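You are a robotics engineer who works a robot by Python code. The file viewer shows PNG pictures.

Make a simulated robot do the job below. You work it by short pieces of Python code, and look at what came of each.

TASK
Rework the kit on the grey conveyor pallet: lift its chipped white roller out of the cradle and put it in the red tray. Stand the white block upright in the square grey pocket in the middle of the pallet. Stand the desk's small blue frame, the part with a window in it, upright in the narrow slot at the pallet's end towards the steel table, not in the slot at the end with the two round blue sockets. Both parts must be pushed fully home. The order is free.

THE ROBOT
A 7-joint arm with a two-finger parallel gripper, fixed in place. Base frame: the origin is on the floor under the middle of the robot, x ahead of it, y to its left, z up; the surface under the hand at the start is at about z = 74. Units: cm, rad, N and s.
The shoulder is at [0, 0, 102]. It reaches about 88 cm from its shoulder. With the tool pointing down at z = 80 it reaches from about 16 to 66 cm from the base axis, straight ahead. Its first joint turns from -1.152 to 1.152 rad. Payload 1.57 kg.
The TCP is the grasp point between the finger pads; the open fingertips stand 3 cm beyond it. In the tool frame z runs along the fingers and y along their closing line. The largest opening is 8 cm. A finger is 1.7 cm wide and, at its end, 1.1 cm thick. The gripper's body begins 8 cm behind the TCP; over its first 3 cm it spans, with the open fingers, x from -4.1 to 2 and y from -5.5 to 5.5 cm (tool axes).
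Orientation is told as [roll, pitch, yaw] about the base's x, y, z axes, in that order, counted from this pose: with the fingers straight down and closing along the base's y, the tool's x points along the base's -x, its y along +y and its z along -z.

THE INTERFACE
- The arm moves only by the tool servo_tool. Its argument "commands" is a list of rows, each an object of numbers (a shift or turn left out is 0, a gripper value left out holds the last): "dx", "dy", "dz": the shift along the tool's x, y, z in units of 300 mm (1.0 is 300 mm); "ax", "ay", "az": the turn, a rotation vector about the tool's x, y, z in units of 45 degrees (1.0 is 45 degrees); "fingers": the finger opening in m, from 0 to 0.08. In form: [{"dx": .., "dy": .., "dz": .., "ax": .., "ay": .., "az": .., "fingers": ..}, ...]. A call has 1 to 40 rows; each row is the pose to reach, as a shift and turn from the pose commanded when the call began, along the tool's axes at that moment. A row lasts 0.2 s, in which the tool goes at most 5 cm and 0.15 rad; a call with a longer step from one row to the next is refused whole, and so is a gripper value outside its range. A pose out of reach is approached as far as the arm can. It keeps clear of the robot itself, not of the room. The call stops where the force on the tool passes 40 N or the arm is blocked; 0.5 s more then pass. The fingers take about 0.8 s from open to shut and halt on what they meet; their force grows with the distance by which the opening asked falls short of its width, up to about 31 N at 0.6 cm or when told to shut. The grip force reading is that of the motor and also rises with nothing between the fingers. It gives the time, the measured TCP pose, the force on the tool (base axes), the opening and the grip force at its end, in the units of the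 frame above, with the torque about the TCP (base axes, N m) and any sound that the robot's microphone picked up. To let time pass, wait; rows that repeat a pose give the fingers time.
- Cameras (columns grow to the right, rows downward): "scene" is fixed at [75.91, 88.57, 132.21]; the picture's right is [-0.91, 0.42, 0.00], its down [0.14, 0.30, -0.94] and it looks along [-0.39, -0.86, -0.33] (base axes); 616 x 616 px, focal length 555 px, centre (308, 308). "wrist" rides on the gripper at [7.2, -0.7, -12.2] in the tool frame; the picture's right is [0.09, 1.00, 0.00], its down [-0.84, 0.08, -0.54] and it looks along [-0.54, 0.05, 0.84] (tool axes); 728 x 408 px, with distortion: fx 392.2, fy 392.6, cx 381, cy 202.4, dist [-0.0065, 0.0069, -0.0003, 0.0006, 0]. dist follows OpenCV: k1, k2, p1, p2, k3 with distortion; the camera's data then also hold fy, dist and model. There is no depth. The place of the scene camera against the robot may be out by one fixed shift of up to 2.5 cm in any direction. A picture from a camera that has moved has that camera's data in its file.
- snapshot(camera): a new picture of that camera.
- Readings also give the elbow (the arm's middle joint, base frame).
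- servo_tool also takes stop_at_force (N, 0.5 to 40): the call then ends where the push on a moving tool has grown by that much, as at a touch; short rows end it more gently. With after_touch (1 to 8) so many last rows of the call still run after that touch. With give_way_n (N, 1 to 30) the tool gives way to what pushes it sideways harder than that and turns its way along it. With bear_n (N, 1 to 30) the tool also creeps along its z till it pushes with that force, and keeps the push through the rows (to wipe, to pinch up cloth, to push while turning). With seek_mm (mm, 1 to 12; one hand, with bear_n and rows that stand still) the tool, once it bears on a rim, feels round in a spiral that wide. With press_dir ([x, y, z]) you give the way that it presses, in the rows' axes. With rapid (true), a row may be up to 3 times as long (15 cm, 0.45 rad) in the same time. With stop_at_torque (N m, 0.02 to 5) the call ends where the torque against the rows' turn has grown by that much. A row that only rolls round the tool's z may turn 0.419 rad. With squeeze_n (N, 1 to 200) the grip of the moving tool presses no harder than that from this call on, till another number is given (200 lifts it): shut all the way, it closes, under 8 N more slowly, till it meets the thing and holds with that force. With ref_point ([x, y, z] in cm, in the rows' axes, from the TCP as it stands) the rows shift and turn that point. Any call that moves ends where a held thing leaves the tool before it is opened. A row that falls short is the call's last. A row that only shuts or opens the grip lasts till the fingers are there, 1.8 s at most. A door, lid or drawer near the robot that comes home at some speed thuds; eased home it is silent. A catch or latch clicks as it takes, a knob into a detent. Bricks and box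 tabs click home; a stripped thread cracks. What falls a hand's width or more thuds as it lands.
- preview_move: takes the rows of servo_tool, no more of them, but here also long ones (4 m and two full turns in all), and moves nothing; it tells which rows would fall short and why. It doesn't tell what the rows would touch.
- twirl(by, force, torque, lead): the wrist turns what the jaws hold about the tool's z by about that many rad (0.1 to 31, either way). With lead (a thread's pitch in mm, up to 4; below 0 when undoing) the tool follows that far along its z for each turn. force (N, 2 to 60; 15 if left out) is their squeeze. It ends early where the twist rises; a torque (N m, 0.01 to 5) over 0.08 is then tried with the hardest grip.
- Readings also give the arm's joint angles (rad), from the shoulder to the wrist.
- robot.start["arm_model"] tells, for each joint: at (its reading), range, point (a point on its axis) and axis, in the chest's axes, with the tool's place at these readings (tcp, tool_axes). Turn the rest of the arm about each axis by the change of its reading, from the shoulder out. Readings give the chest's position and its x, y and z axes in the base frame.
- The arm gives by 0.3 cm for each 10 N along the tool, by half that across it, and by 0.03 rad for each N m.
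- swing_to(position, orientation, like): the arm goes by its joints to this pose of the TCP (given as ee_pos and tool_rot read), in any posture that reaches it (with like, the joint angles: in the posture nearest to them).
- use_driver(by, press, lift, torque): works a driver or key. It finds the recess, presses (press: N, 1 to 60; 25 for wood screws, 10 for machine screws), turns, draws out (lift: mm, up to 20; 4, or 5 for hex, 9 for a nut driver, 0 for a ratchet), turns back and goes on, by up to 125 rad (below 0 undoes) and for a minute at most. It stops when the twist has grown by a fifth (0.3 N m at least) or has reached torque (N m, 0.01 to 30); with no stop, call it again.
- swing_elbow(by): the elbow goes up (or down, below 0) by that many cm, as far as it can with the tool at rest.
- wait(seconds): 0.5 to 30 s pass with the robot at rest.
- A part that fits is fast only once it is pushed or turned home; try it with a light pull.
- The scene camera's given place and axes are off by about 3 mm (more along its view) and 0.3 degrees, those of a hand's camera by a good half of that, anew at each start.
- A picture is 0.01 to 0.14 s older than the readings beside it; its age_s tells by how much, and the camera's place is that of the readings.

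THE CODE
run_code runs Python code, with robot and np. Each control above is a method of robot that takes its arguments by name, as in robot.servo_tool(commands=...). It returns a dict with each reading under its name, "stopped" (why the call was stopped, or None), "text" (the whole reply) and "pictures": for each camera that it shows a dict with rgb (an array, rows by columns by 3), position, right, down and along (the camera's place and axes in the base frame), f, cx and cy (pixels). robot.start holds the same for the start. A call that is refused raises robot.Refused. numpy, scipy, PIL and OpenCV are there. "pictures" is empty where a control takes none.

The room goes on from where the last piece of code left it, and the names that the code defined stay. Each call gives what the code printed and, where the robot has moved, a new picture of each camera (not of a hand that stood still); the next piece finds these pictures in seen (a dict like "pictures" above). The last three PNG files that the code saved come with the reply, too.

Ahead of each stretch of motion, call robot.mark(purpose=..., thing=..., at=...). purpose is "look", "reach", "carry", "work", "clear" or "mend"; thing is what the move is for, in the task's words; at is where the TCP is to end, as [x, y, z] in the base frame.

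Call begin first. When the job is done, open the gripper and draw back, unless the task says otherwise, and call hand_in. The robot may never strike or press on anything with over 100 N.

Request:
begin()

```text
The code runs in /workdir/runs/start0.
t: 0.0
ee_pos: [31.34, -5.2, 125.12]
tool_rot: [0.003, -0.002, 0.0]
force: [0.1, 0.6, -0.1]
torque: [-0.02, -0.02, 0.01]
finger_gap: 7.99
grasp_force: 0.0
joint angles: [0.166, 0.033, -0.017, 1.363, 0.0, 1.763, -0.166]
elbow: [3.57, -0.63, 138.81]
chest position: [0.0, 0.02, 101.99]
chest axes: [[1.0, 0.0, 0.0], [0.0, 1.0, 0.0], [0.0, 0.0, 1.0]]
at 0 s; pictures: scene, wrist
```

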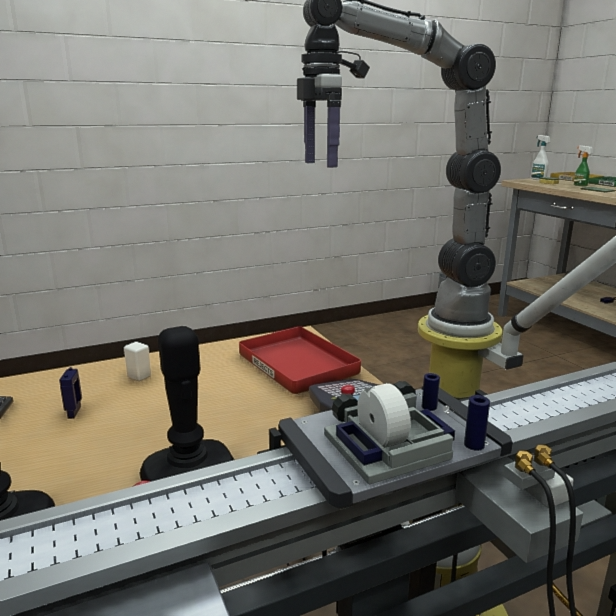

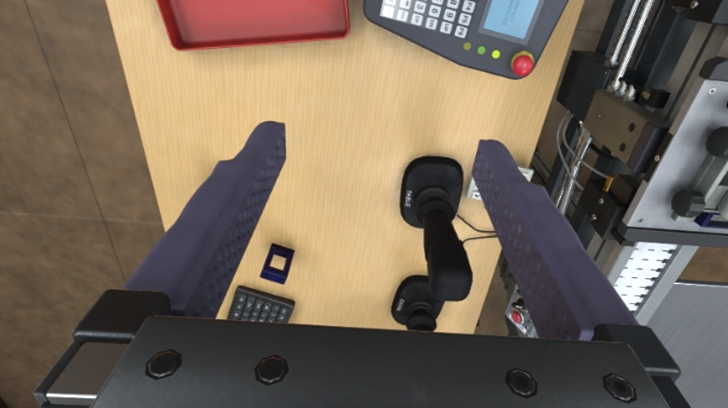

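```python
from PIL import Image
import cv2
st=robot.start
print({k:v for k,v in st.items() if k not in('pictures',)})
for k,p in st['pictures'].items():
    print(k,{a:b for a,b in p.items() if a!='rgb'})
def crop(p,box,s,name):
    im=Image.fromarray(p['rgb'] if isinstance(p,dict) else p).crop(box)
    im=im.resize((int(im.width*s),int(im.height*s)),Image.BICUBIC); im.save(name)
S0=st['pictures']['scene'];W0=st['pictures']['wrist']
crop(S0,(270,350,530,520),5,'a.png')
crop(S0,(30,310,250,440),5,'b.png')
crop(W0,(0,0,728,408),2,'c.png')
```

```text
{'stopped': None, 'text': 't: 0.0\nee_pos: [31.34, -5.2, 125.12]\ntool_rot: [0.003, -0.002, 0.0]\nforce: [0.1, 0.6, -0.1]\ntorque: [-0.02, -0.02, 0.01]\nfinger_gap: 7.99\ngrasp_force: 0.0\njoint angles: [0.166, 0.033, -0.017, 1.363, 0.0, 1.763, -0.166]\nelbow: [3.57, -0.63, 138.81]\nchest position: [0.0, 0.02, 101.99]\nchest axes: [[1.0, 0.0, 0.0], [0.0, 1.0, 0.0], [0.0, 0.0, 1.0]]', 't': 0.0, 'ee_pos': [31.34, -5.2, 125.12], 'tool_rot': [0.003, -0.002, 0.0], 'force': [0.1, 0.6, -0.1], 'torque': [-0.02, -0.02, 0.01], 'finger_gap': 7.99, 'grasp_force': 0.0, 'joint angles': [0.166, 0.033, -0.017, 1.363, 0.0, 1.763, -0.166], 'elbow': [3.57, -0.63, 138.81], 'chest position': [0.0, 0.02, 101.99], 'chest axes': [[1.0, 0.0, 0.0], [0.0, 1.0, 0.0], [0.0, 0.0, 1.0]], 'arm_model': {'at': [0.16598, 0.03316, -0.01693, 1.36328, 0.00017, 1.76226, -0.16581], 'range': [[-1.11701, 1.11701], [-1.46608, 2.05949], [-0.45379, 1.65806], [0.03491, 2.56563], [-2.86234, 2.86234], [-2.00713, 2.00713], [-3.00197, 3.00197]], 'point': [[0.0, 0.0, -11.8], [0.0, 0.0, 0.0], [0.6, -0.1, 18.47], [3.73, -0.62, 36.9], [12.19, -2.04, 41.48], [31.31, -5.24, 45.24], [31.31, -5.24, 38.64]], 'axis': [[0.0, 0.0, -1.0], [0.1652, 0.9863, 0.0], [0.1652, 0.9863, 0.0], [0.1652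, 0.9863, 0.0], [0.9683, -0.1622, 0.1902], [0.1651, 0.9863, 0.0002], [0.0, 0.0002, -1.0]], 'slides': [False, False, False, False, False, False, False], 'tcp': [31.31, -5.24, 23.14], 'tool_axes': [[-1.0, 0.0002, 0.0], [0.0002, 1.0, 0.0002], [0.0, 0.0002, -1.0]]}}
scene {'position': array([ 75.91,  88.57, 132.21]), 'right': array([-0.9088,  0.4173,  0.    ]), 'down': array([ 0.1388,  0.3022, -0.9431]), 'along': array([-0.3935, -0.857 , -0.3326]), 'f': 555.0, 'cx': 308.0, 'cy': 308.0, 'age_s': 0.025}
wrist {'position': array([ 24.06,  -5.83, 137.29]), 'right': array([-9.100e-02,  9.959e-01, -1.000e-04]), 'down': array([0.8366, 0.0766, 0.5424]), 'along': array([ 0.5401,  0.0493, -0.8402]), 'f': 392.2, 'cx': 381.0, 'cy': 202.4, 'fy': 392.6, 'dist': array([-0.0065,  0.0069, -0.0003,  0.0006,  0.    ]), 'model': 'radial', 'age_s': 0.034}
at 0 s; pictures: a.png, b.png, c.png
```

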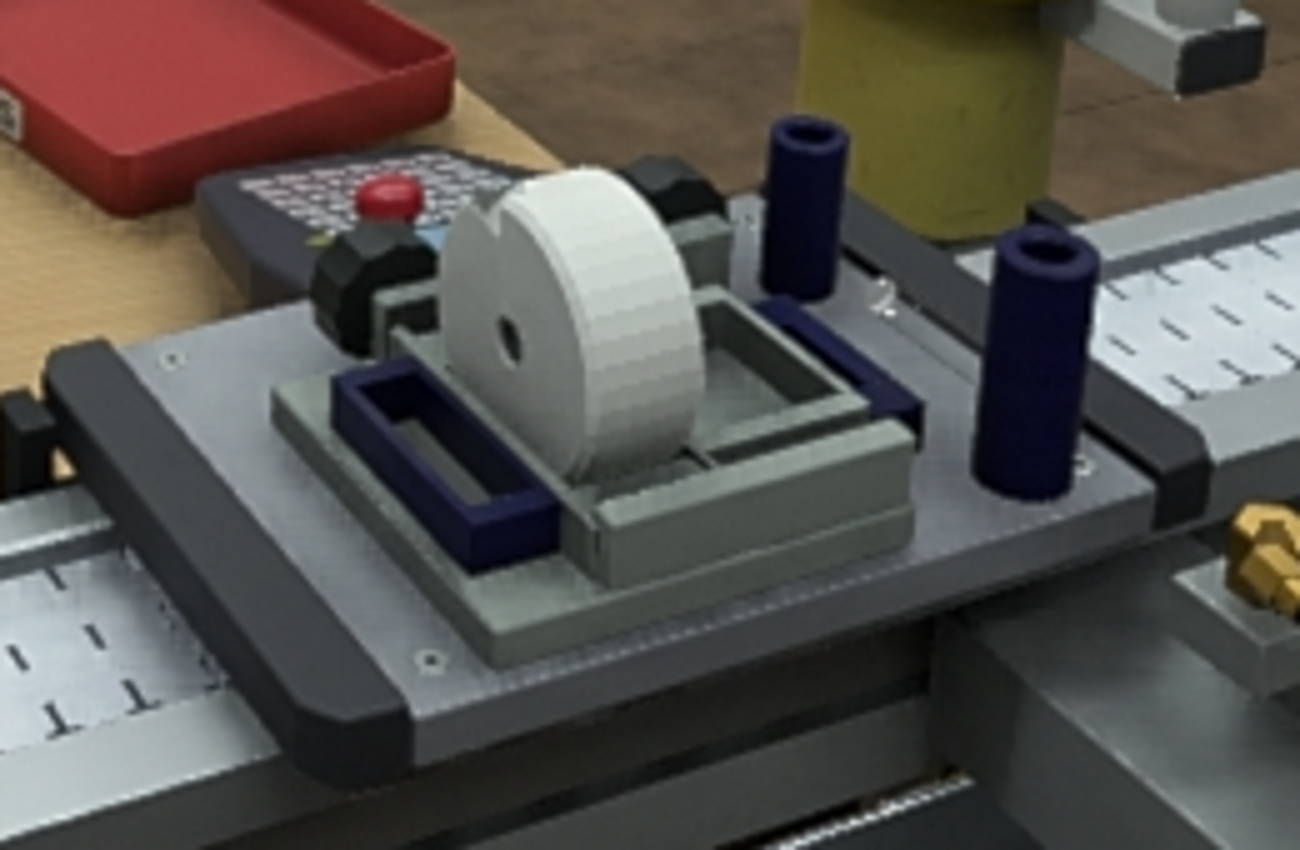

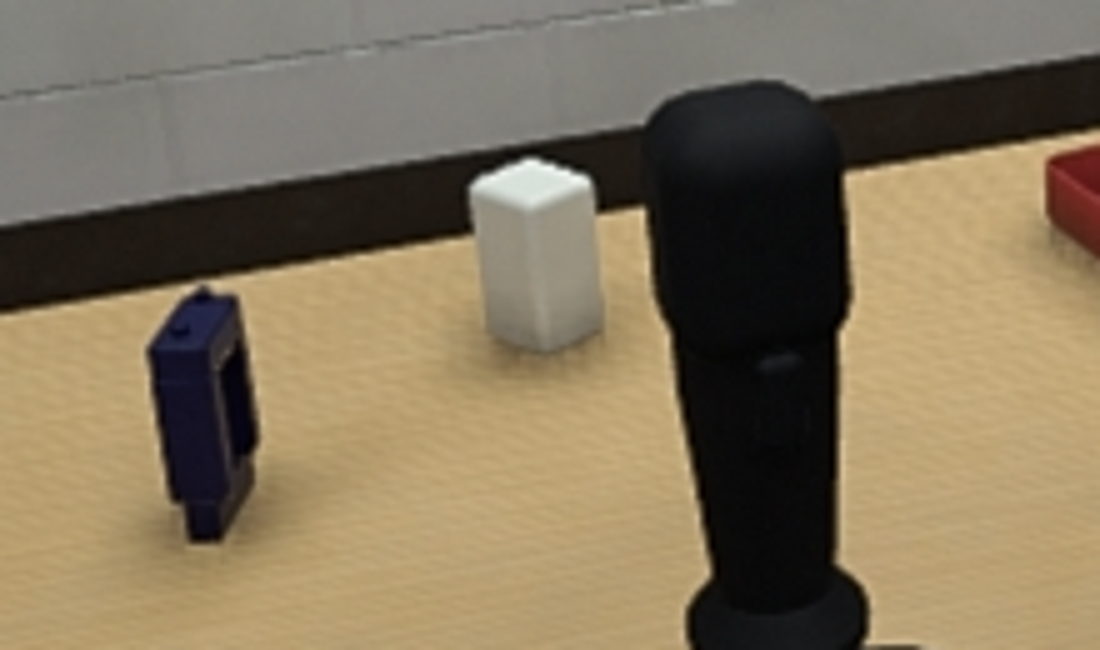

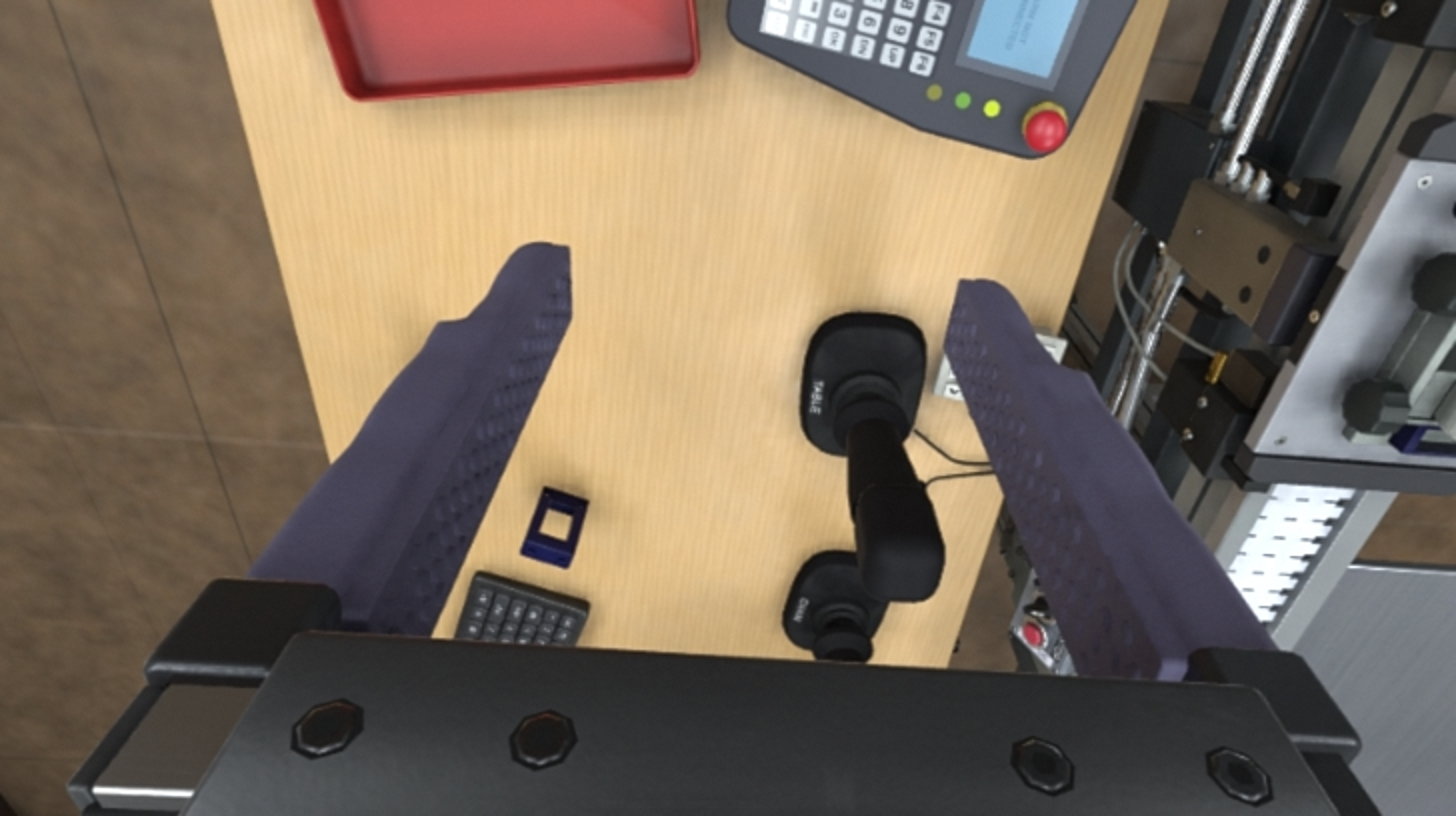

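```python
from scipy.spatial.transform import Rotation as Rot
def ray(p,uv):
    u,v=uv
    if 'dist' in p:
        K=np.array([[p['f'],0,p['cx']],[0,p['fy'],p['cy']],[0,0,1]])
        x,y=cv2.undistortPoints(np.array([[[u,v]]],float),K,np.array(p['dist'],float))[0,0]
    else:
        x,y=(u-p['cx'])/p['f'],(v-p['cy'])/p['f']
    d=x*np.array(p['right'])+y*np.array(p['down'])+np.array(p['along'])
    return np.array(p['position'],float),d/np.linalg.norm(d)
def onz(p,uv,z):
    o,d=ray(p,uv); return o+d*(z-o[2])/d[2]
def proj(p,P):
    P=np.atleast_2d(np.array(P,float))-np.array(p['position'])
    c=np.stack([P@p['right'],P@p['down'],P@p['along']],1)
    if 'dist' in p:
        K=np.array([[p['f'],0,p['cx']],[0,p['fy'],p['cy']],[0,0,1]])
        return cv2.projectPoints(c,np.zeros(3),np.zeros(3),K,np.array(p['dist'],float))[0][:,0]
    return np.stack([c[:,0]/c[:,2]*p['f']+p['cx'],c[:,1]/c[:,2]*p['f']+p['cy']],1)
def tri(*obs):
    A=np.zeros((3,3));b=np.zeros(3);rs=[]
    for p,uv in obs:
        o,d=ray(p,uv);M=np.eye(3)-np.outer(d,d);A+=M;b+=M@o;rs.append((o,M))
    X=np.linalg.solve(A,b)
    return X.round(2),[round(float(np.linalg.norm(M@(X-o))),2) for o,M in rs]
np.set_printoptions(precision=3,suppress=True)
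print('estop',tri((S0,(270+390/5,350+192/5)),(W0,(523,65))))
print('screw',tri((S0,(270+172/5,350+358/5)),(W0,(640.5,220))))
print('screw2',tri((S0,(270+745/5,350+218/5)),(W0,(712.5,91))))
print('frame top',tri((S0,(30+195/5,310+322/5)),(W0,(273,278))))
print('joy top',tri((S0,(30+745/5,310+110/5)),(W0,(451,285))))
print('knob',tri((S0,(270+370/5,350+285/5)),(W0,(688,203))))
print('frame base',onz(S0,(30+210/5,310+535/5),74), onz(W0,(282,247),74))
print('block base',onz(S0,(30+545/5,310+330/5),74))
for uv in [(240,343),(302,327),(361,361),(294,382)]: print('tray',onz(S0,uv,77))
for uv in [(176,49),(348,36)]: print('tray',onz(W0,uv,77))
```

```text
estop (array([34.11, 13.06, 87.1 ]), [0.45, 0.45])
screw (array([50.64, 31.44, 94.76]), [0.42, 0.42])
screw2 (array([33.26, 31.67, 94.84]), [0.58, 0.58])
frame top (array([ 77.47, -21.31,  83.26]), [0.04, 0.04])
joy top (array([60.49,  6.75, 99.66]), [0.12, 0.12])
knob (array([46.25, 34.02, 97.12]), [0.36, 0.36])
frame base [ 78.181 -21.044  74.   ] [ 77.573 -21.572  74.   ]
block base [ 62.952 -34.441  74.   ]
tray [ 37.411 -36.625  77.   ]
tray [ 18.576 -40.218  77.   ]
tray [ 14.904 -14.4    77.   ]
tray [ 33.502 -11.074  77.   ]
tray [ 38.976 -34.616  77.   ]
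tray [34.929 -9.614 77.   ]
at 0 s; pictures: none, as the robot has not moved
```

```python
print(proj(S0,[[31.34,-5.2-4.55,122.12],[31.34,-5.2+4.55,122.12]]))
crop(S0,(285,60,385,180),8,'a.png')
def A(u,v): return (270+u/5-.5,350+v/5-.5)
for n,uv,z in [('screwA',(172,358),94.8),('screwB',(745,218),94.8),('screwC',(430,660),94.8),('screwD',(1082,465),94.8),
  ('base bl',(497,668),94.8),('base br',(912,540),94.8),('base tl',(272,420),94.8),('sock1',(1025,475),94.8),('sock2',(798,285),94.8),
  ('slot c1',(470,572),96),('slot c2',(558,548),96),('slot t1',(468,525),97.5),('slot t2',(555,500),97.5),('slot t3',(332,378),97.5),('slot t4',(412,355),97.5),
  ('pocket',(868,402),97.5),('pocket',(718,287),97.5)]:
    print(n,onz(S0,A(*uv),z))
AM=st['arm_model']
def fk(q):
    R=np.eye(3);t=np.zeros(3);pts=[]
    for i in range(7):
        a=np.array(AM['axis'][i]);a=a/np.linalg.norm(a);p=np.array(AM['point'][i])
        pts.append(R@p+t)
        Ri=Rot.from_rotvec(a*(q[i]-AM['at'][i])).as_matrix()
        t=t+R@(p-Ri@p);R=R@Ri
    c=np.array([0,0.02,101.99])
    return R@np.array(AM['tcp'])+t+c, R@np.array(AM['tool_axes']).T, np.array(pts)+c
print(fk(st['joint angles']))
R0=np.diag([-1.,1,-1])
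def RPY(r,p,y): return Rot.from_euler('xyz',[r,p,y]).as_matrix()@R0
def toRPY(R): return Rot.from_matrix(R@R0).as_euler('xyz')
from scipy.optimize import least_squares
lo,hi=np.array(AM['range']).T
def ik(P,R,q0):
    q0=np.clip(np.array(q0,float),lo+1e-3,hi-1e-3)
    def f(q):
        p,r,_=fk(q)
        return np.r_[p-P,20*Rot.from_matrix(r@R.T).as_rotvec(),0.02*(q-q0)]
    s=least_squares(f,q0,bounds=(lo,hi))
    return s.x,np.linalg.norm(s.fun[:6])
crop(W0,(240,225,320,300),10,'b.png')
crop(S0,(50,360,95,425),14,'c.png')
```

```text
[[305.236 168.753]
 [326.663 173.276]]
screwA [50.354 31.648 94.8  ]
screwB [32.546 31.533 94.8  ]
screwC [50.397 45.234 94.8  ]
screwD [32.499 45.237 94.8  ]
base bl [49.228 46.071 94.8  ]
base br [38.175 46.01  94.8  ]
base tl [49.309 35.339 94.8  ]
sock1 [34.03  45.002 94.8  ]
sock2 [33.473 35.273 94.8  ]
slot c1 [48.919 44.308 96.   ]
slot c2 [46.701 44.348 96.   ]
slot t1 [49.225 44.653 97.5  ]
slot t2 [47.028 44.629 97.5  ]
slot t3 [49.145 38.145 97.5  ]
slot t4 [46.934 38.024 97.5  ]
pocket [38.339 44.259 97.5  ]
pocket [38.413 38.367 97.5  ]
(array([ 31.293,  -5.222, 125.145]), array([[-1.,  0., -0.],
       [ 0.,  1.,  0.],
       [ 0.,  0., -1.]]), array([[  0.   ,   0.02 ,  90.19 ],
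       [  0.   ,   0.02 , 101.99 ],
       [  0.597,  -0.08 , 120.46 ],
       [  3.723,  -0.599, 138.891],
       [ 12.181,  -2.019, 143.475],
       [ 31.299,  -5.219, 147.245],
       [ 31.297,  -5.22 , 140.645]]))
at 0 s; pictures: a.png, b.png, c.png
```

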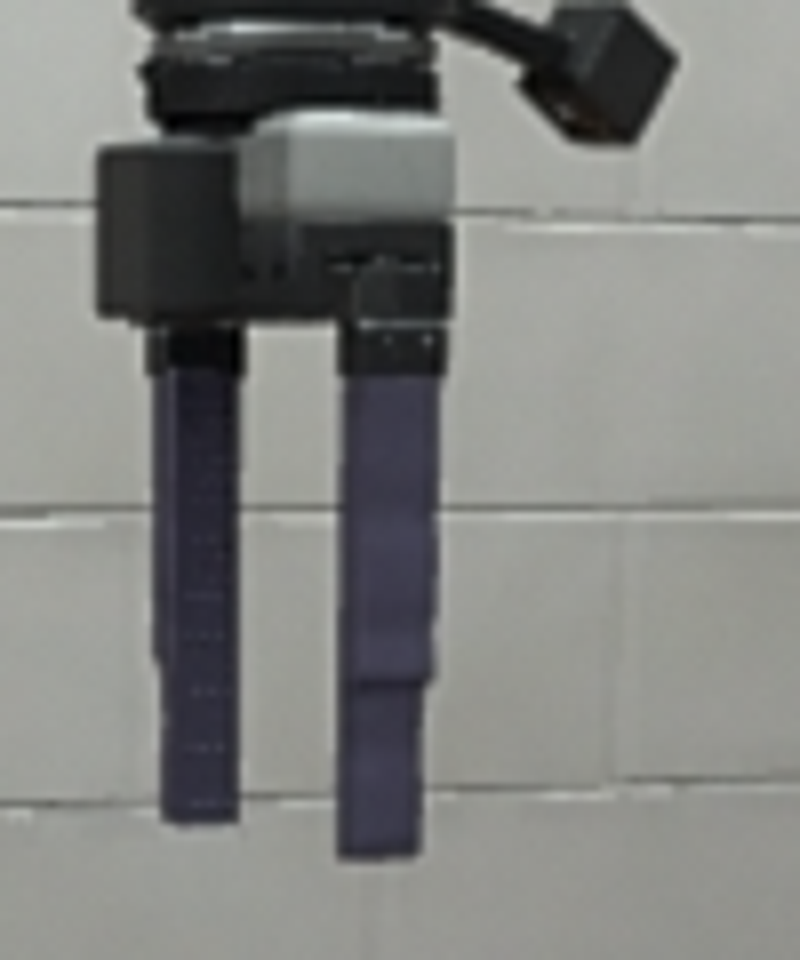

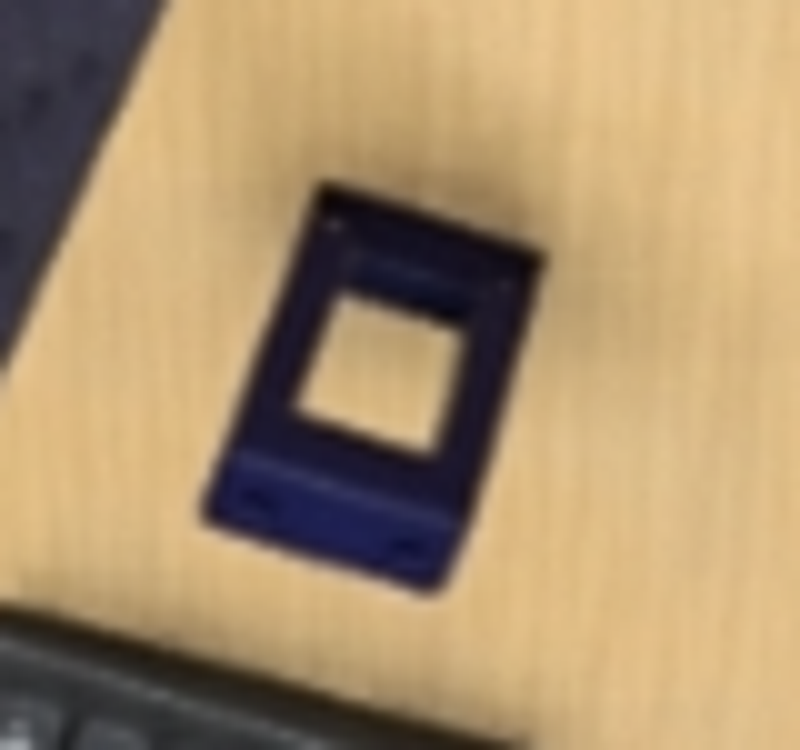

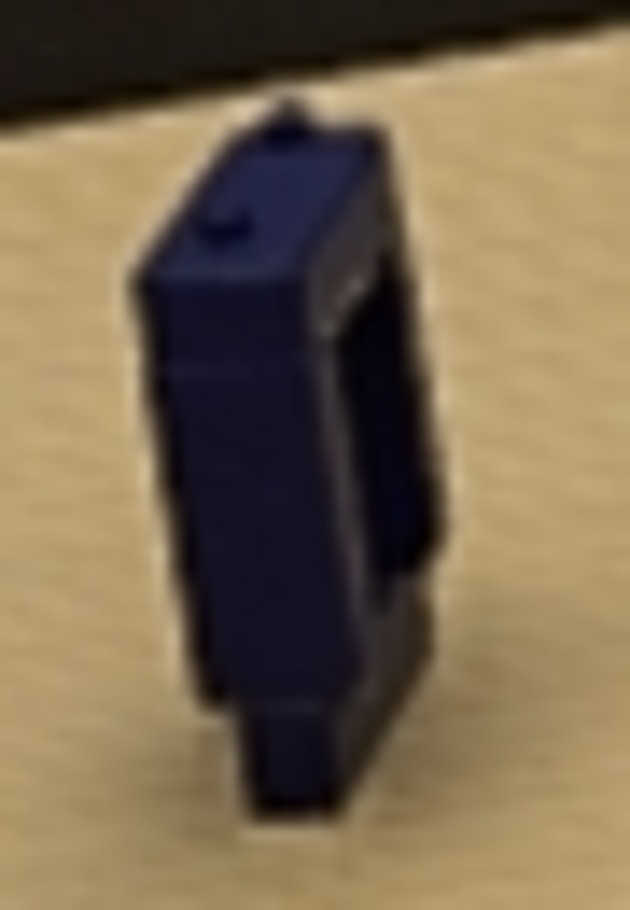

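```python
def shifted(p,s):
    q=dict(p);q['position']=np.array(p['position'])+s;return q
print(proj(W0,[[31.34-.85,-5.2-4,122.12],[31.34-.85,-5.2+4,122.12],[31.34+.85,-5.2-4,122.12],[31.34+.85,-5.2+4,122.12]]))
pairs=[(A(390,192),(522.5,64.5)),(A(172,358),(640.2,219.7)),(A(745,218),(712.2,90.7)),((50+260/14-.5,360+200/14-.5),(240+33.5-.5,225+52.2-.5))]
def f(s):
    S=shifted(S0,s);r=[]
    r+=list((proj(S,[[31.34,-5.2-4.55,122.12],[31.34,-5.2+4.55,122.12]])-np.array([[309.5,162.0],[332,166.4]])).ravel())
    for a,b in pairs:
        X,_=tri((S,a),(W0,b));
        o1,d1=ray(S,a);o2,d2=ray(W0,b);n=np.cross(d1,d2);n/=np.linalg.norm(n)
        r.append((o1-o2)@n*3)
    return np.r_[r,s*0.3]
s=least_squares(f,np.zeros(3));print(s.x,s.fun);SH=s.x
S=shifted(S0,SH)
for a,b in pairs: print(tri((S,a),(W0,b)))
print(proj(S,[[0,0,102],[0,0,90.2],[0.6,0,120.5],[3.7,-.6,138.9],[31.3,-5.2,147.2]]))
crop(S0,(400,20,530,400),3,'a.png')
for t in [35,40,45,50,55,60]:
  for yaw in (0,-0.2):
    q,e=ik(np.array([77.5,-21.3,80.5]),RPY(0,-np.radians(t),yaw),[0.27,1.2,0.1,0.6,0,0.5,0]);print(t,yaw,q,round(e,2))
```

```text
[[284.837 126.457]
 [477.048 142.858]
 [286.451 163.441]
 [468.478 178.158]]
[ 0.38  -1.128 -1.292] [ 0.061  0.114 -0.383 -0.244  0.235 -0.177  0.185  0.52   0.114 -0.338
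 -0.388]
(array([34.62, 12.99, 86.42]), [0.04, 0.04])
(array([51.28, 31.66, 94.27]), [0.03, 0.03])
(array([33.83, 31.65, 94.32]), [0.03, 0.03])
(array([ 77.96, -21.54,  82.49]), [0.09, 0.09])
[[467.088 260.813]
 [461.819 314.497]
 [473.686 168.949]
 [468.046  65.933]
 [321.483   7.768]]
35 0 [ 0.316  1.63  -0.154  0.253  0.243  0.793 -0.425] 1.47
35 -0.2 [ 0.281  1.628 -0.154  0.253  0.064  0.771 -0.111] 1.11
40 0 [ 0.324  1.642 -0.154  0.253  0.305  0.738 -0.478] 0.45
40 -0.2 [ 0.283  1.637 -0.152  0.255  0.082  0.707 -0.126] 0.01
45 0 [ 0.332  1.437  0.115  0.318  0.448  0.56  -0.626] 0.0
45 -0.2 [ 0.285  1.379  0.1    0.477  0.152  0.407 -0.2  ] 0.0
50 0 [ 0.338  1.322  0.422  0.127  0.565  0.495 -0.732] 0.0
50 -0.2 [ 0.287  1.271  0.275  0.484  0.272  0.249 -0.32 ] 0.0
55 0 [ 0.345  1.274  0.579  0.035  0.737  0.424 -0.894] 0.0
55 -0.2 [ 0.288  1.185  0.584  0.224  0.366  0.203 -0.41 ] 0.0
60 0 [ 0.35   1.238  0.665  0.035  1.039  0.352 -1.191] 0.0
60 -0.2 [ 0.29   1.326  0.055  0.851 -0.521 -0.156  0.471] 0.0
at 0 s; pictures: a.png
```

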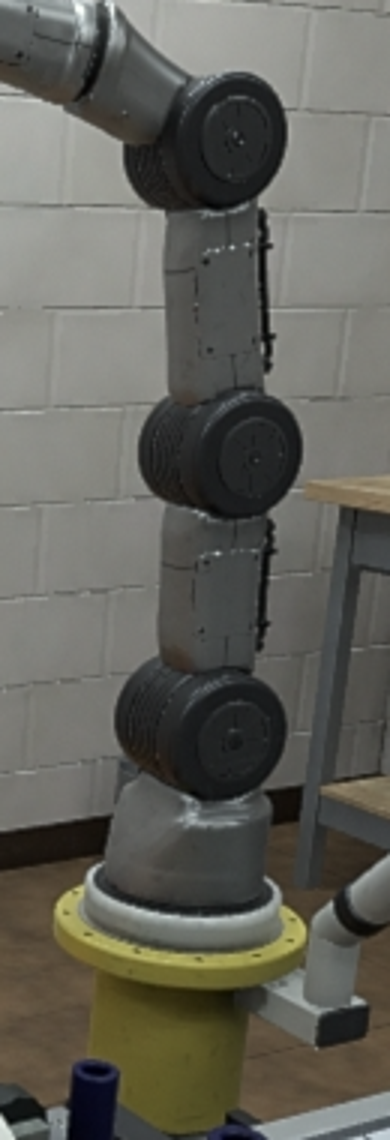

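```python
for n,uv,z in [('screwA',(172,358),94.3),('screwB',(745,218),94.3),('screwC',(430,660),94.3),('screwD',(1082,465),94.3),
  ('base bl',(497,668),94.3),('base br',(912,540),94.3),('base tl',(272,420),94.3),('sock1',(1025,475),94.3),('sock2',(798,285),94.3),
  ('slot c1',(470,572),95.3),('slot c2',(558,548),95.3),('slot t1',(468,525),96.8),('slot t2',(555,500),96.8),('slot t3',(332,378),96.8),('slot t4',(412,355),96.8),
  ('pocket',(868,402),96.8),('pocket',(718,287),96.8)]:
    print(n,onz(S,A(*uv),z))
def onx(p,uv,x):
    o,d=ray(p,uv); return o+d*(x-o[0])/d[0]
def ony(p,uv,y):
    o,d=ray(p,uv); return o+d*(y-o[1])/d[1]
print('hole',ony(S,A(510,338),41.0))
for uv in [(510,338),(585,400),(440,280),(510,190),(570,480)]: print(onx(S,A(*uv),46.3))
print(ony(S,A(703,380),44.3),ony(S,A(590,400),44.3))
print('socktop',ony(S,A(1047,248),44.8),ony(S,A(808,130),35.2))
from scipy.spatial.transform import Slerp
from scipy.interpolate import CubicSpline, PchipInterpolator
last=st
def cur():
    return np.array(last['ee_pos'],float),RPY(*last['tool_rot'])
def torows(poses,base=None):
    P0,Rb=base if base is not None else cur();rows=[]
    for P,R,g in poses:
        d=Rb.T@(P-P0)/30;a=Rot.from_matrix(Rb.T@R).as_rotvec()/(np.pi/4)
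        r=dict(dx=d[0],dy=d[1],dz=d[2],ax=a[0],ay=a[1],az=a[2])
        if g is not None:r['fingers']=g/100
        rows.append({k:float(v) for k,v in r.items()})
    return rows
def path(wps,vmax=4.0,wmax=0.13,blend=4.0,base=None,g0=None,g1=None,acc=3):
    """wps: list of (P,R); straight legs with rounded corners, eased ends"""
    P0,Rb=base if base is not None else cur()
    Ps=np.array([P0]+[np.array(w[0],float) for w in wps]);Rs=Rot.from_matrix([Rb]+[w[1] for w in wps])
    L=[max(np.linalg.norm(Ps[i+1]-Ps[i])/vmax,(Rs[i].inv()*Rs[i+1]).magnitude()/wmax,1e-3) for i in range(len(wps))]
    T=np.r_[0,np.cumsum(L)];sl=Slerp(T,Rs)
    lin=lambda s:np.array([np.interp(s,T,Ps[:,k]) for k in range(3)])
    def at(s):
        for i in range(1,len(T)-1):
            b=min(blend/vmax,L[i-1]/2,L[i]/2)
            if abs(s-T[i])<b:
                u=(s-T[i]+b)/(2*b);w=np.array([(1-u)**2,2*u*(1-u),u*u])
                ss=[T[i]-b,T[i],T[i]+b]
                return sum(wi*lin(x) for wi,x in zip(w,ss)),sl(ss).mean(weights=w).as_matrix()
        return lin(s),sl(min(s,T[-1])).as_matrix()
    n=2
    while True:
        v=np.array([min(1,(i+1)/(acc+1),(n-i)/(acc+1)) for i in range(n)])
        if v.sum()>=T[-1]:break
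        n+=1
    ss=np.cumsum(v)/v.sum()*T[-1]
    out=[]
    for i,s in enumerate(ss):
        g=None if g1 is None else (g1 if g0 is None else g0+(g1-g0)*min(1,(i+1)/(0.7*n)))
        out.append((*at(s),g))
    return out
def show(r):
    print({k:r.get(k) for k in ['stopped','t','ee_pos','tool_rot','force','torque','finger_gap','grasp_force','joint angles','elbow']})
def run(poses,base=None,**kw):
    global last
    last=robot.servo_tool(commands=torows(poses,base),**kw);print(last['text'].split('chest position')[0], last['text'].split(']]')[-1]);return last
def prev(poses,base=None):
    print(len(poses),robot.preview_move(commands=torows(poses,base))['text'])
Rr=RPY(0,np.radians(25),-np.pi/2);print(Rr)
pp=path([([45,37,112],Rr)]);prev(pp)
print(ik(np.array([45,37,112]),Rr,[-0.6,.6,.2,.6,0,1.4,2]),ik(np.array([45,40.5,101]),Rr,[-0.6,.6,.2,.6,0,1.4,2]))
```

```text
screwA [51.275 31.725 94.3  ]
screwB [33.844 31.612 94.3  ]
screwC [51.317 45.024 94.3  ]
screwD [33.798 45.026 94.3  ]
base bl [50.173 45.843 94.3  ]
base br [39.353 45.783 94.3  ]
base tl [50.252 35.338 94.3  ]
sock1 [35.297 44.796 94.3  ]
sock2 [34.751 35.273 94.3  ]
slot c1 [49.74  43.904 95.3  ]
slot c2 [47.559 43.943 95.3  ]
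slot t1 [50.06  44.274 96.8  ]
slot t2 [47.901 44.251 96.8  ]
slot t3 [49.982 37.877 96.8  ]
slot t4 [47.808 37.758 96.8  ]
pocket [39.359 43.887 96.8  ]
pocket [39.432 38.096 96.8  ]
hole [47.168 41.    98.836]
[46.3   39.615 97.879]
[46.3   42.803 98.036]
[46.3   36.366 97.723]
[ 46.3    39.345 101.55 ]
[46.3  42.38 95.74]
[44.288 44.3   98.858] [47.179 44.3   99.107]
socktop [ 35.428  44.8   100.304] [34.78  35.2   98.805]
[[-0.     1.    -0.   ]
 [ 0.906  0.     0.423]
 [ 0.423  0.    -0.906]]
16 every row is in reach
(array([-0.551,  0.481,  0.315,  0.777,  0.378,  1.345,  2.078]), np.float64(1.647492513620227e-05)) (array([-0.605,  0.507,  0.479,  0.853,  0.405,  1.079,  2.023]), np.float64(2.8761074100193573e-05))
at 0 s; pictures: scene, wrist
```

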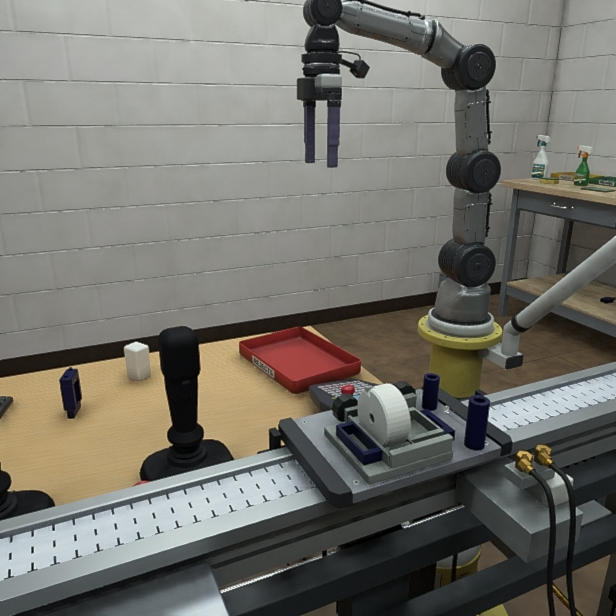

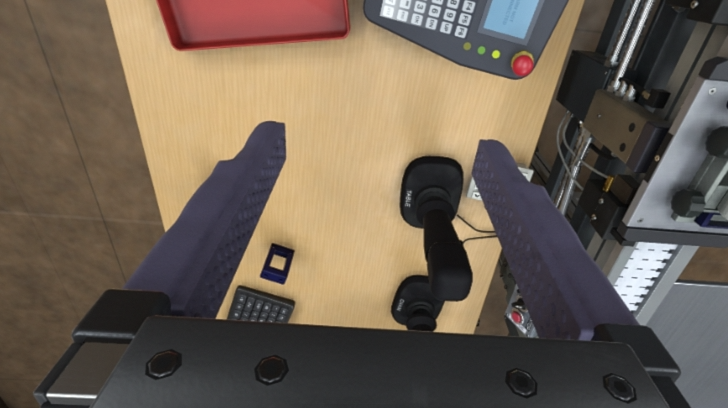

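```python
robot.mark(purpose="reach",thing="chipped white roller",at=[45.7,40,101.3])
run(path([([45.7,35.8,112],Rr)]))
```

```text
t: 3.7
ee_pos: [45.62, 35.63, 111.86]
tool_rot: [-0.005, 0.434, -1.572]
force: [-0.4, -0.2, 0.7]
torque: [-0.01, 0.02, -0.03]
finger_gap: 7.99
grasp_force: 0.1
joint angles: [-0.524, 0.592, 0.047, 0.979, 0.389, 1.319, 2.037]
elbow: [20.47, 11.54, 130.56]
joints allow a turn about the tool's z of: [0.873, -5.061]
at 4 s; pictures: scene, wrist
```

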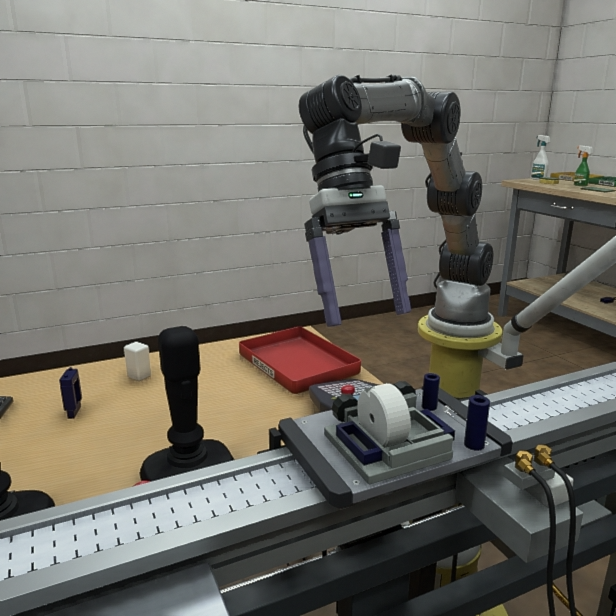

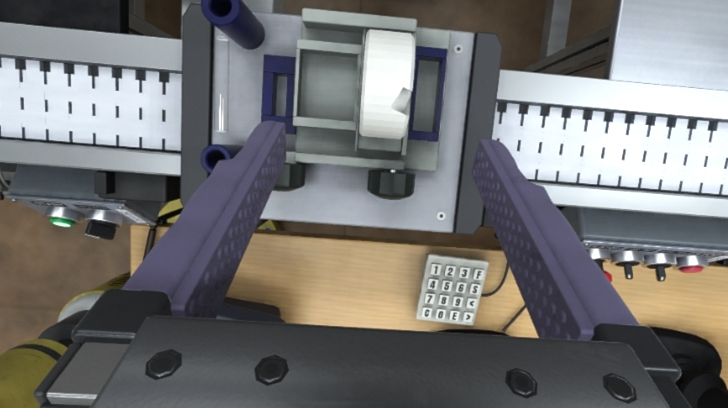

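```python
def avg(cam,n=6):
    ps=[robot.snapshot(camera=cam)['pictures'][cam] for _ in range(n)]
    p=dict(ps[-1]);p['rgb']=np.mean([q['rgb'].astype(float) for q in ps],0).round().astype(np.uint8);return p
W1=avg('wrist');S1=avg('scene');L1=last
print({a:b for a,b in W1.items() if a!='rgb'}); print({a:b for a,b in seen['wrist'].items() if a!='rgb'})
r=robot.snapshot(camera='wrist');print(r['text'])
def cropg(p,box,s,name,g=0.7):
    a=(255*(p['rgb']/255.)**g).astype(np.uint8);crop(a,box,s,name)
cropg(W1,(250,0,470,180),6,'a.png')
cropg(S1,(320,365,500,495),7,'b.png')
cropg(S1,(310,280,430,340),8,'c.png')
```

```text
{'position': array([ 44.84,  37.1 , 126.08]), 'right': array([0.996, 0.083, 0.033]), 'down': array([ 0.078, -0.987,  0.139]), 'along': array([ 0.044, -0.136, -0.99 ]), 'f': 392.2, 'cx': 381.0, 'cy': 202.4, 'fy': 392.6, 'dist': array([-0.006,  0.007, -0.   ,  0.001,  0.   ]), 'model': 'radial', 'age_s': 0.021}
{'position': array([ 44.84,  37.1 , 126.08]), 'right': array([0.996, 0.083, 0.033]), 'down': array([ 0.078, -0.987,  0.139]), 'along': array([ 0.044, -0.136, -0.99 ]), 'f': 392.2, 'cx': 381.0, 'cy': 202.4, 'fy': 392.6, 'dist': array([-0.006,  0.007, -0.   ,  0.001,  0.   ]), 'model': 'radial', 'age_s': 0.021}
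taken
at 4 s; pictures: a.png, b.png, c.png
```

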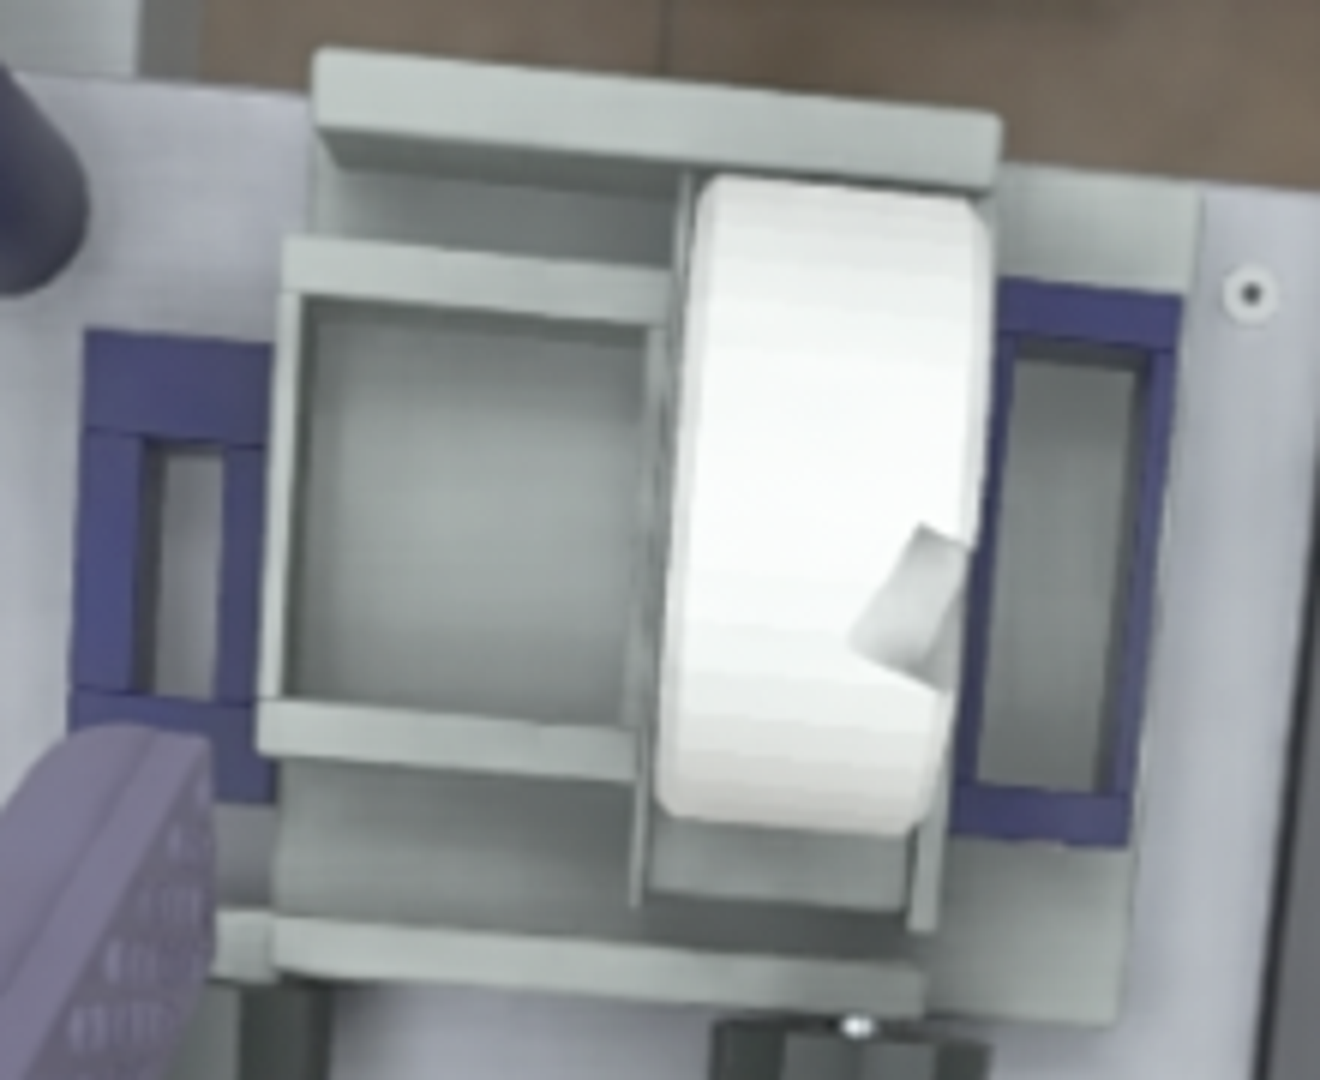

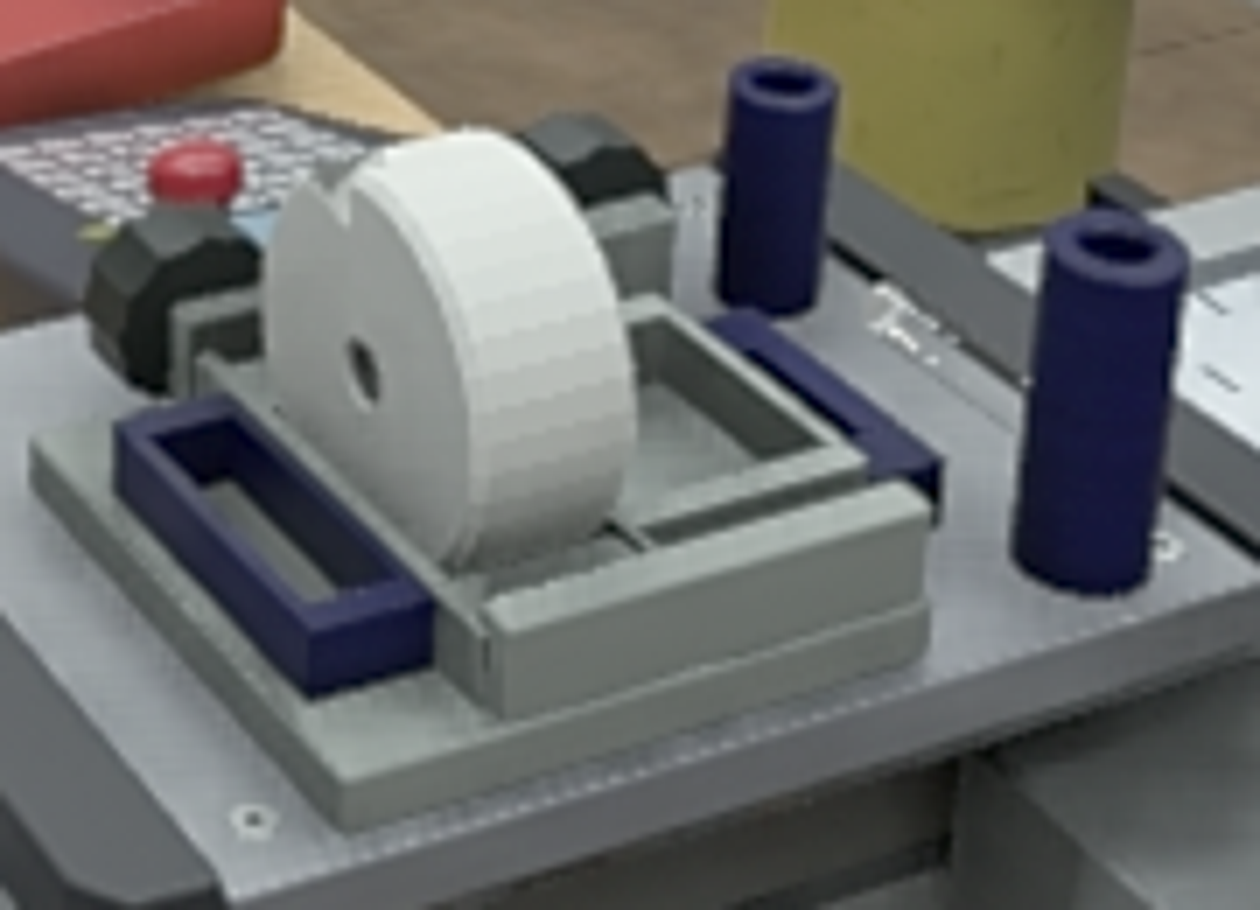

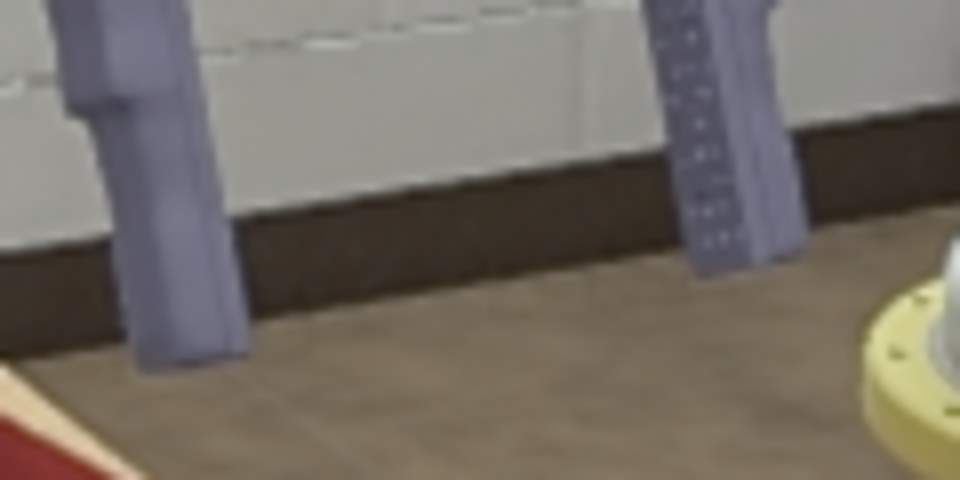

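```python
def C(x0,y0,s): return lambda u,v:(x0+u/s-.5,y0+v/s-.5)
w=C(250,0,6);sc=C(320,365,7)
S=shifted(S1,SH)
corr={'screwC':((1250,293),(253,820)),
'slot_o_++':((1183,296),(308,632)),'slot_o_+-':((1130,847),(115,422)),
'slot_i_++':((1147,347),(308,604)),'slot_i_+-':((1113,793),(150,436)),'slot_i_--':((977,786),(228,416)),'slot_i_-+':((1015,340),(395,580)),
'pock_o_-+':((284,236),(866,456)),'pock_o_--':((257,750),(655,295)),'pock_i_-+':((302,294),(826,442)),'pock_i_--':((281,697),(662,314)),
'base_++':((1200,182),(345,783)),'base_+-':((1118,1025),(30,440)),'wall_-+':((316,46),(925,500)),'wall_++':((1002,116),(505,630))}
for k,(a,b) in corr.items(): print(k,tri((W1,w(*a)),(S,sc(*b))))
print('screwA',tri((W1,(441,215.5)),(S,A(172,358))),tri((W1,(441,215.5)),(W0,(640.2,219.7))))
for uv in [(700,175),(990,200),(655,815),(935,835)]: print(onz(W1,w(*uv),99))
for uv in [(676,500),(975,520)]: print(onz(W1,w(*uv),102))
for uv in [(302,294),(648,325),(625,728),(281,697)]: print(onz(W1,w(*uv),96.6))
P,R=cur()
print(proj(S,[P+R@np.array(v) for v in [(0.85,4,3),(0.85,-4,3),(-.85,-4,3)]]),[C(310,280,8)(*x) for x in [(249,355),(752,266),(697,277)]])
```

```text
screwC (array([51.29, 45.23, 94.4 ]), [0.11, 0.11])
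slot_o_++ (array([50.  , 44.48, 96.86]), [0.12, 0.12])
slot_o_+- (array([49.98, 37.99, 96.89]), [0.05, 0.05])
slot_i_++ (array([49.63, 43.86, 96.87]), [0.12, 0.12])
slot_i_+- (array([49.68, 38.63, 96.91]), [0.04, 0.04])
slot_i_-- (array([48.08, 38.54, 96.82]), [0.12, 0.12])
slot_i_-+ (array([48.05, 43.8 , 96.83]), [0.13, 0.13])
pock_o_-+ (array([39.37, 44.14, 97.01]), [0.15, 0.15])
pock_o_-- (array([39.35, 38.21, 96.89]), [0.14, 0.14])
pock_i_-+ (array([39.64, 43.49, 96.99]), [0.18, 0.18])
pock_i_-- (array([39.62, 38.85, 96.92]), [0.16, 0.16])
base_++ (array([50.32, 46.22, 95.42]), [0.12, 0.12])
base_+- (array([50.36, 35.71, 95.37]), [0.09, 0.09])
wall_-+ (array([39.74, 46.11, 97.44]), [0.19, 0.19])
wall_++ (array([47.61, 46.17, 97.28]), [0.13, 0.13])
screwA (array([51.32, 32.02, 94.45]), [0.08, 0.08]) (array([51.43, 31.96, 93.93]), [0.08, 0.08])
[44.101 44.779 99.   ]
[47.296 44.811 99.   ]
[44.134 37.856 99.   ]
[47.326 37.9   99.   ]
[ 44.187  40.855 102.   ]
[ 47.164  40.925 102.   ]
[39.415 43.678 96.6  ]
[43.549 43.695 96.6  ]
[43.626 38.941 96.6  ]
[39.422 38.955 96.6  ]
[[340.014 321.577]
 [402.015 310.87 ]
 [394.276 312.576]] [(340.625, 323.875), (403.5, 312.75), (396.625, 314.125)]
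at 4 s; pictures: none, as the robot has not moved
```

```python
pp=path([([45.72,40.3,101.2],Rr)],vmax=2.2,g0=8,g1=5.2)
run(pp+[(pp[-1][0],pp[-1][1],0.0)])
```

```text
t: 6.7
ee_pos: [45.65, 40.49, 101.25]
tool_rot: [0.002, 0.438, -1.57]
force: [0.6, -0.5, -0.4]
torque: [-0.01, 0.01, 0.03]
finger_gap: 3.0
grasp_force: 30.3
joint angles: [-0.597, 0.656, 0.161, 1.056, 0.415, 1.049, 1.998]
elbow: [22.16, 15.04, 127.26]
joints allow a turn about the tool's z of: [0.873, -5.061]
at 7 s; pictures: scene, wrist
```

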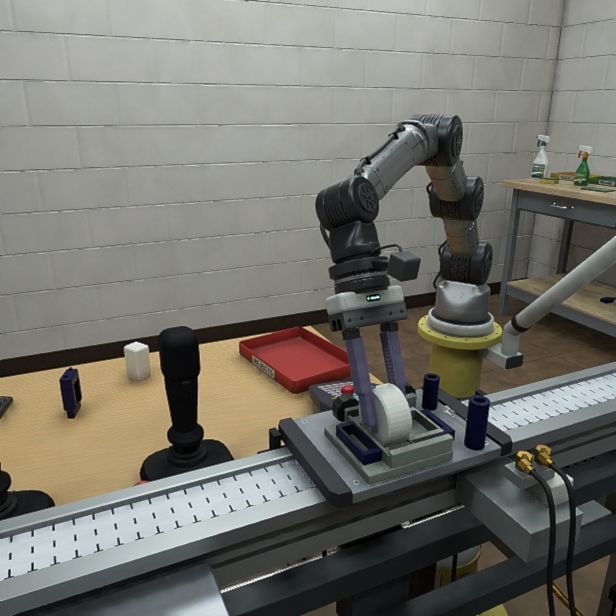

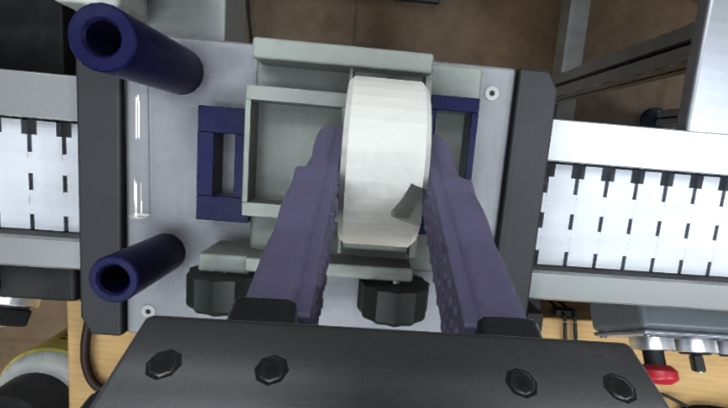

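```python
W2=avg('wrist');S2=avg('scene');L2=last
print(tri((S,(240,343)),(W0,(177,48))),tri((S,(294,382)),(W0,(347,36))))
for uv in [(240,343),(302,327),(361,361),(294,382)]: print('tray',onz(S,uv,77.3))
Rt=RPY(0,0,-0.3)
P,R=cur()
pp=path([(P+[0,0,9],R),([37,10,107],RPY(0,0.2,-0.95)),([27.5,-23,92],Rt),([27.5,-23,82],Rt)],blend=5);prev(pp)
cropg(W2,(180,20,520,300),4,'a.png',0.8)
cropg(S2,(320,365,500,495),7,'b.png')
```

```text
(array([ 38.8 , -34.38,  77.18]), [0.03, 0.03]) (array([34.93, -9.75, 77.07]), [0.0, 0.0])
tray [ 38.902 -34.142  77.3  ]
tray [ 20.609 -37.632  77.3  ]
tray [ 17.043 -12.559  77.3  ]
tray [35.105 -9.329 77.3  ]
26 every row is in reach
at 7 s; pictures: scene, wrist, a.png, b.png
```

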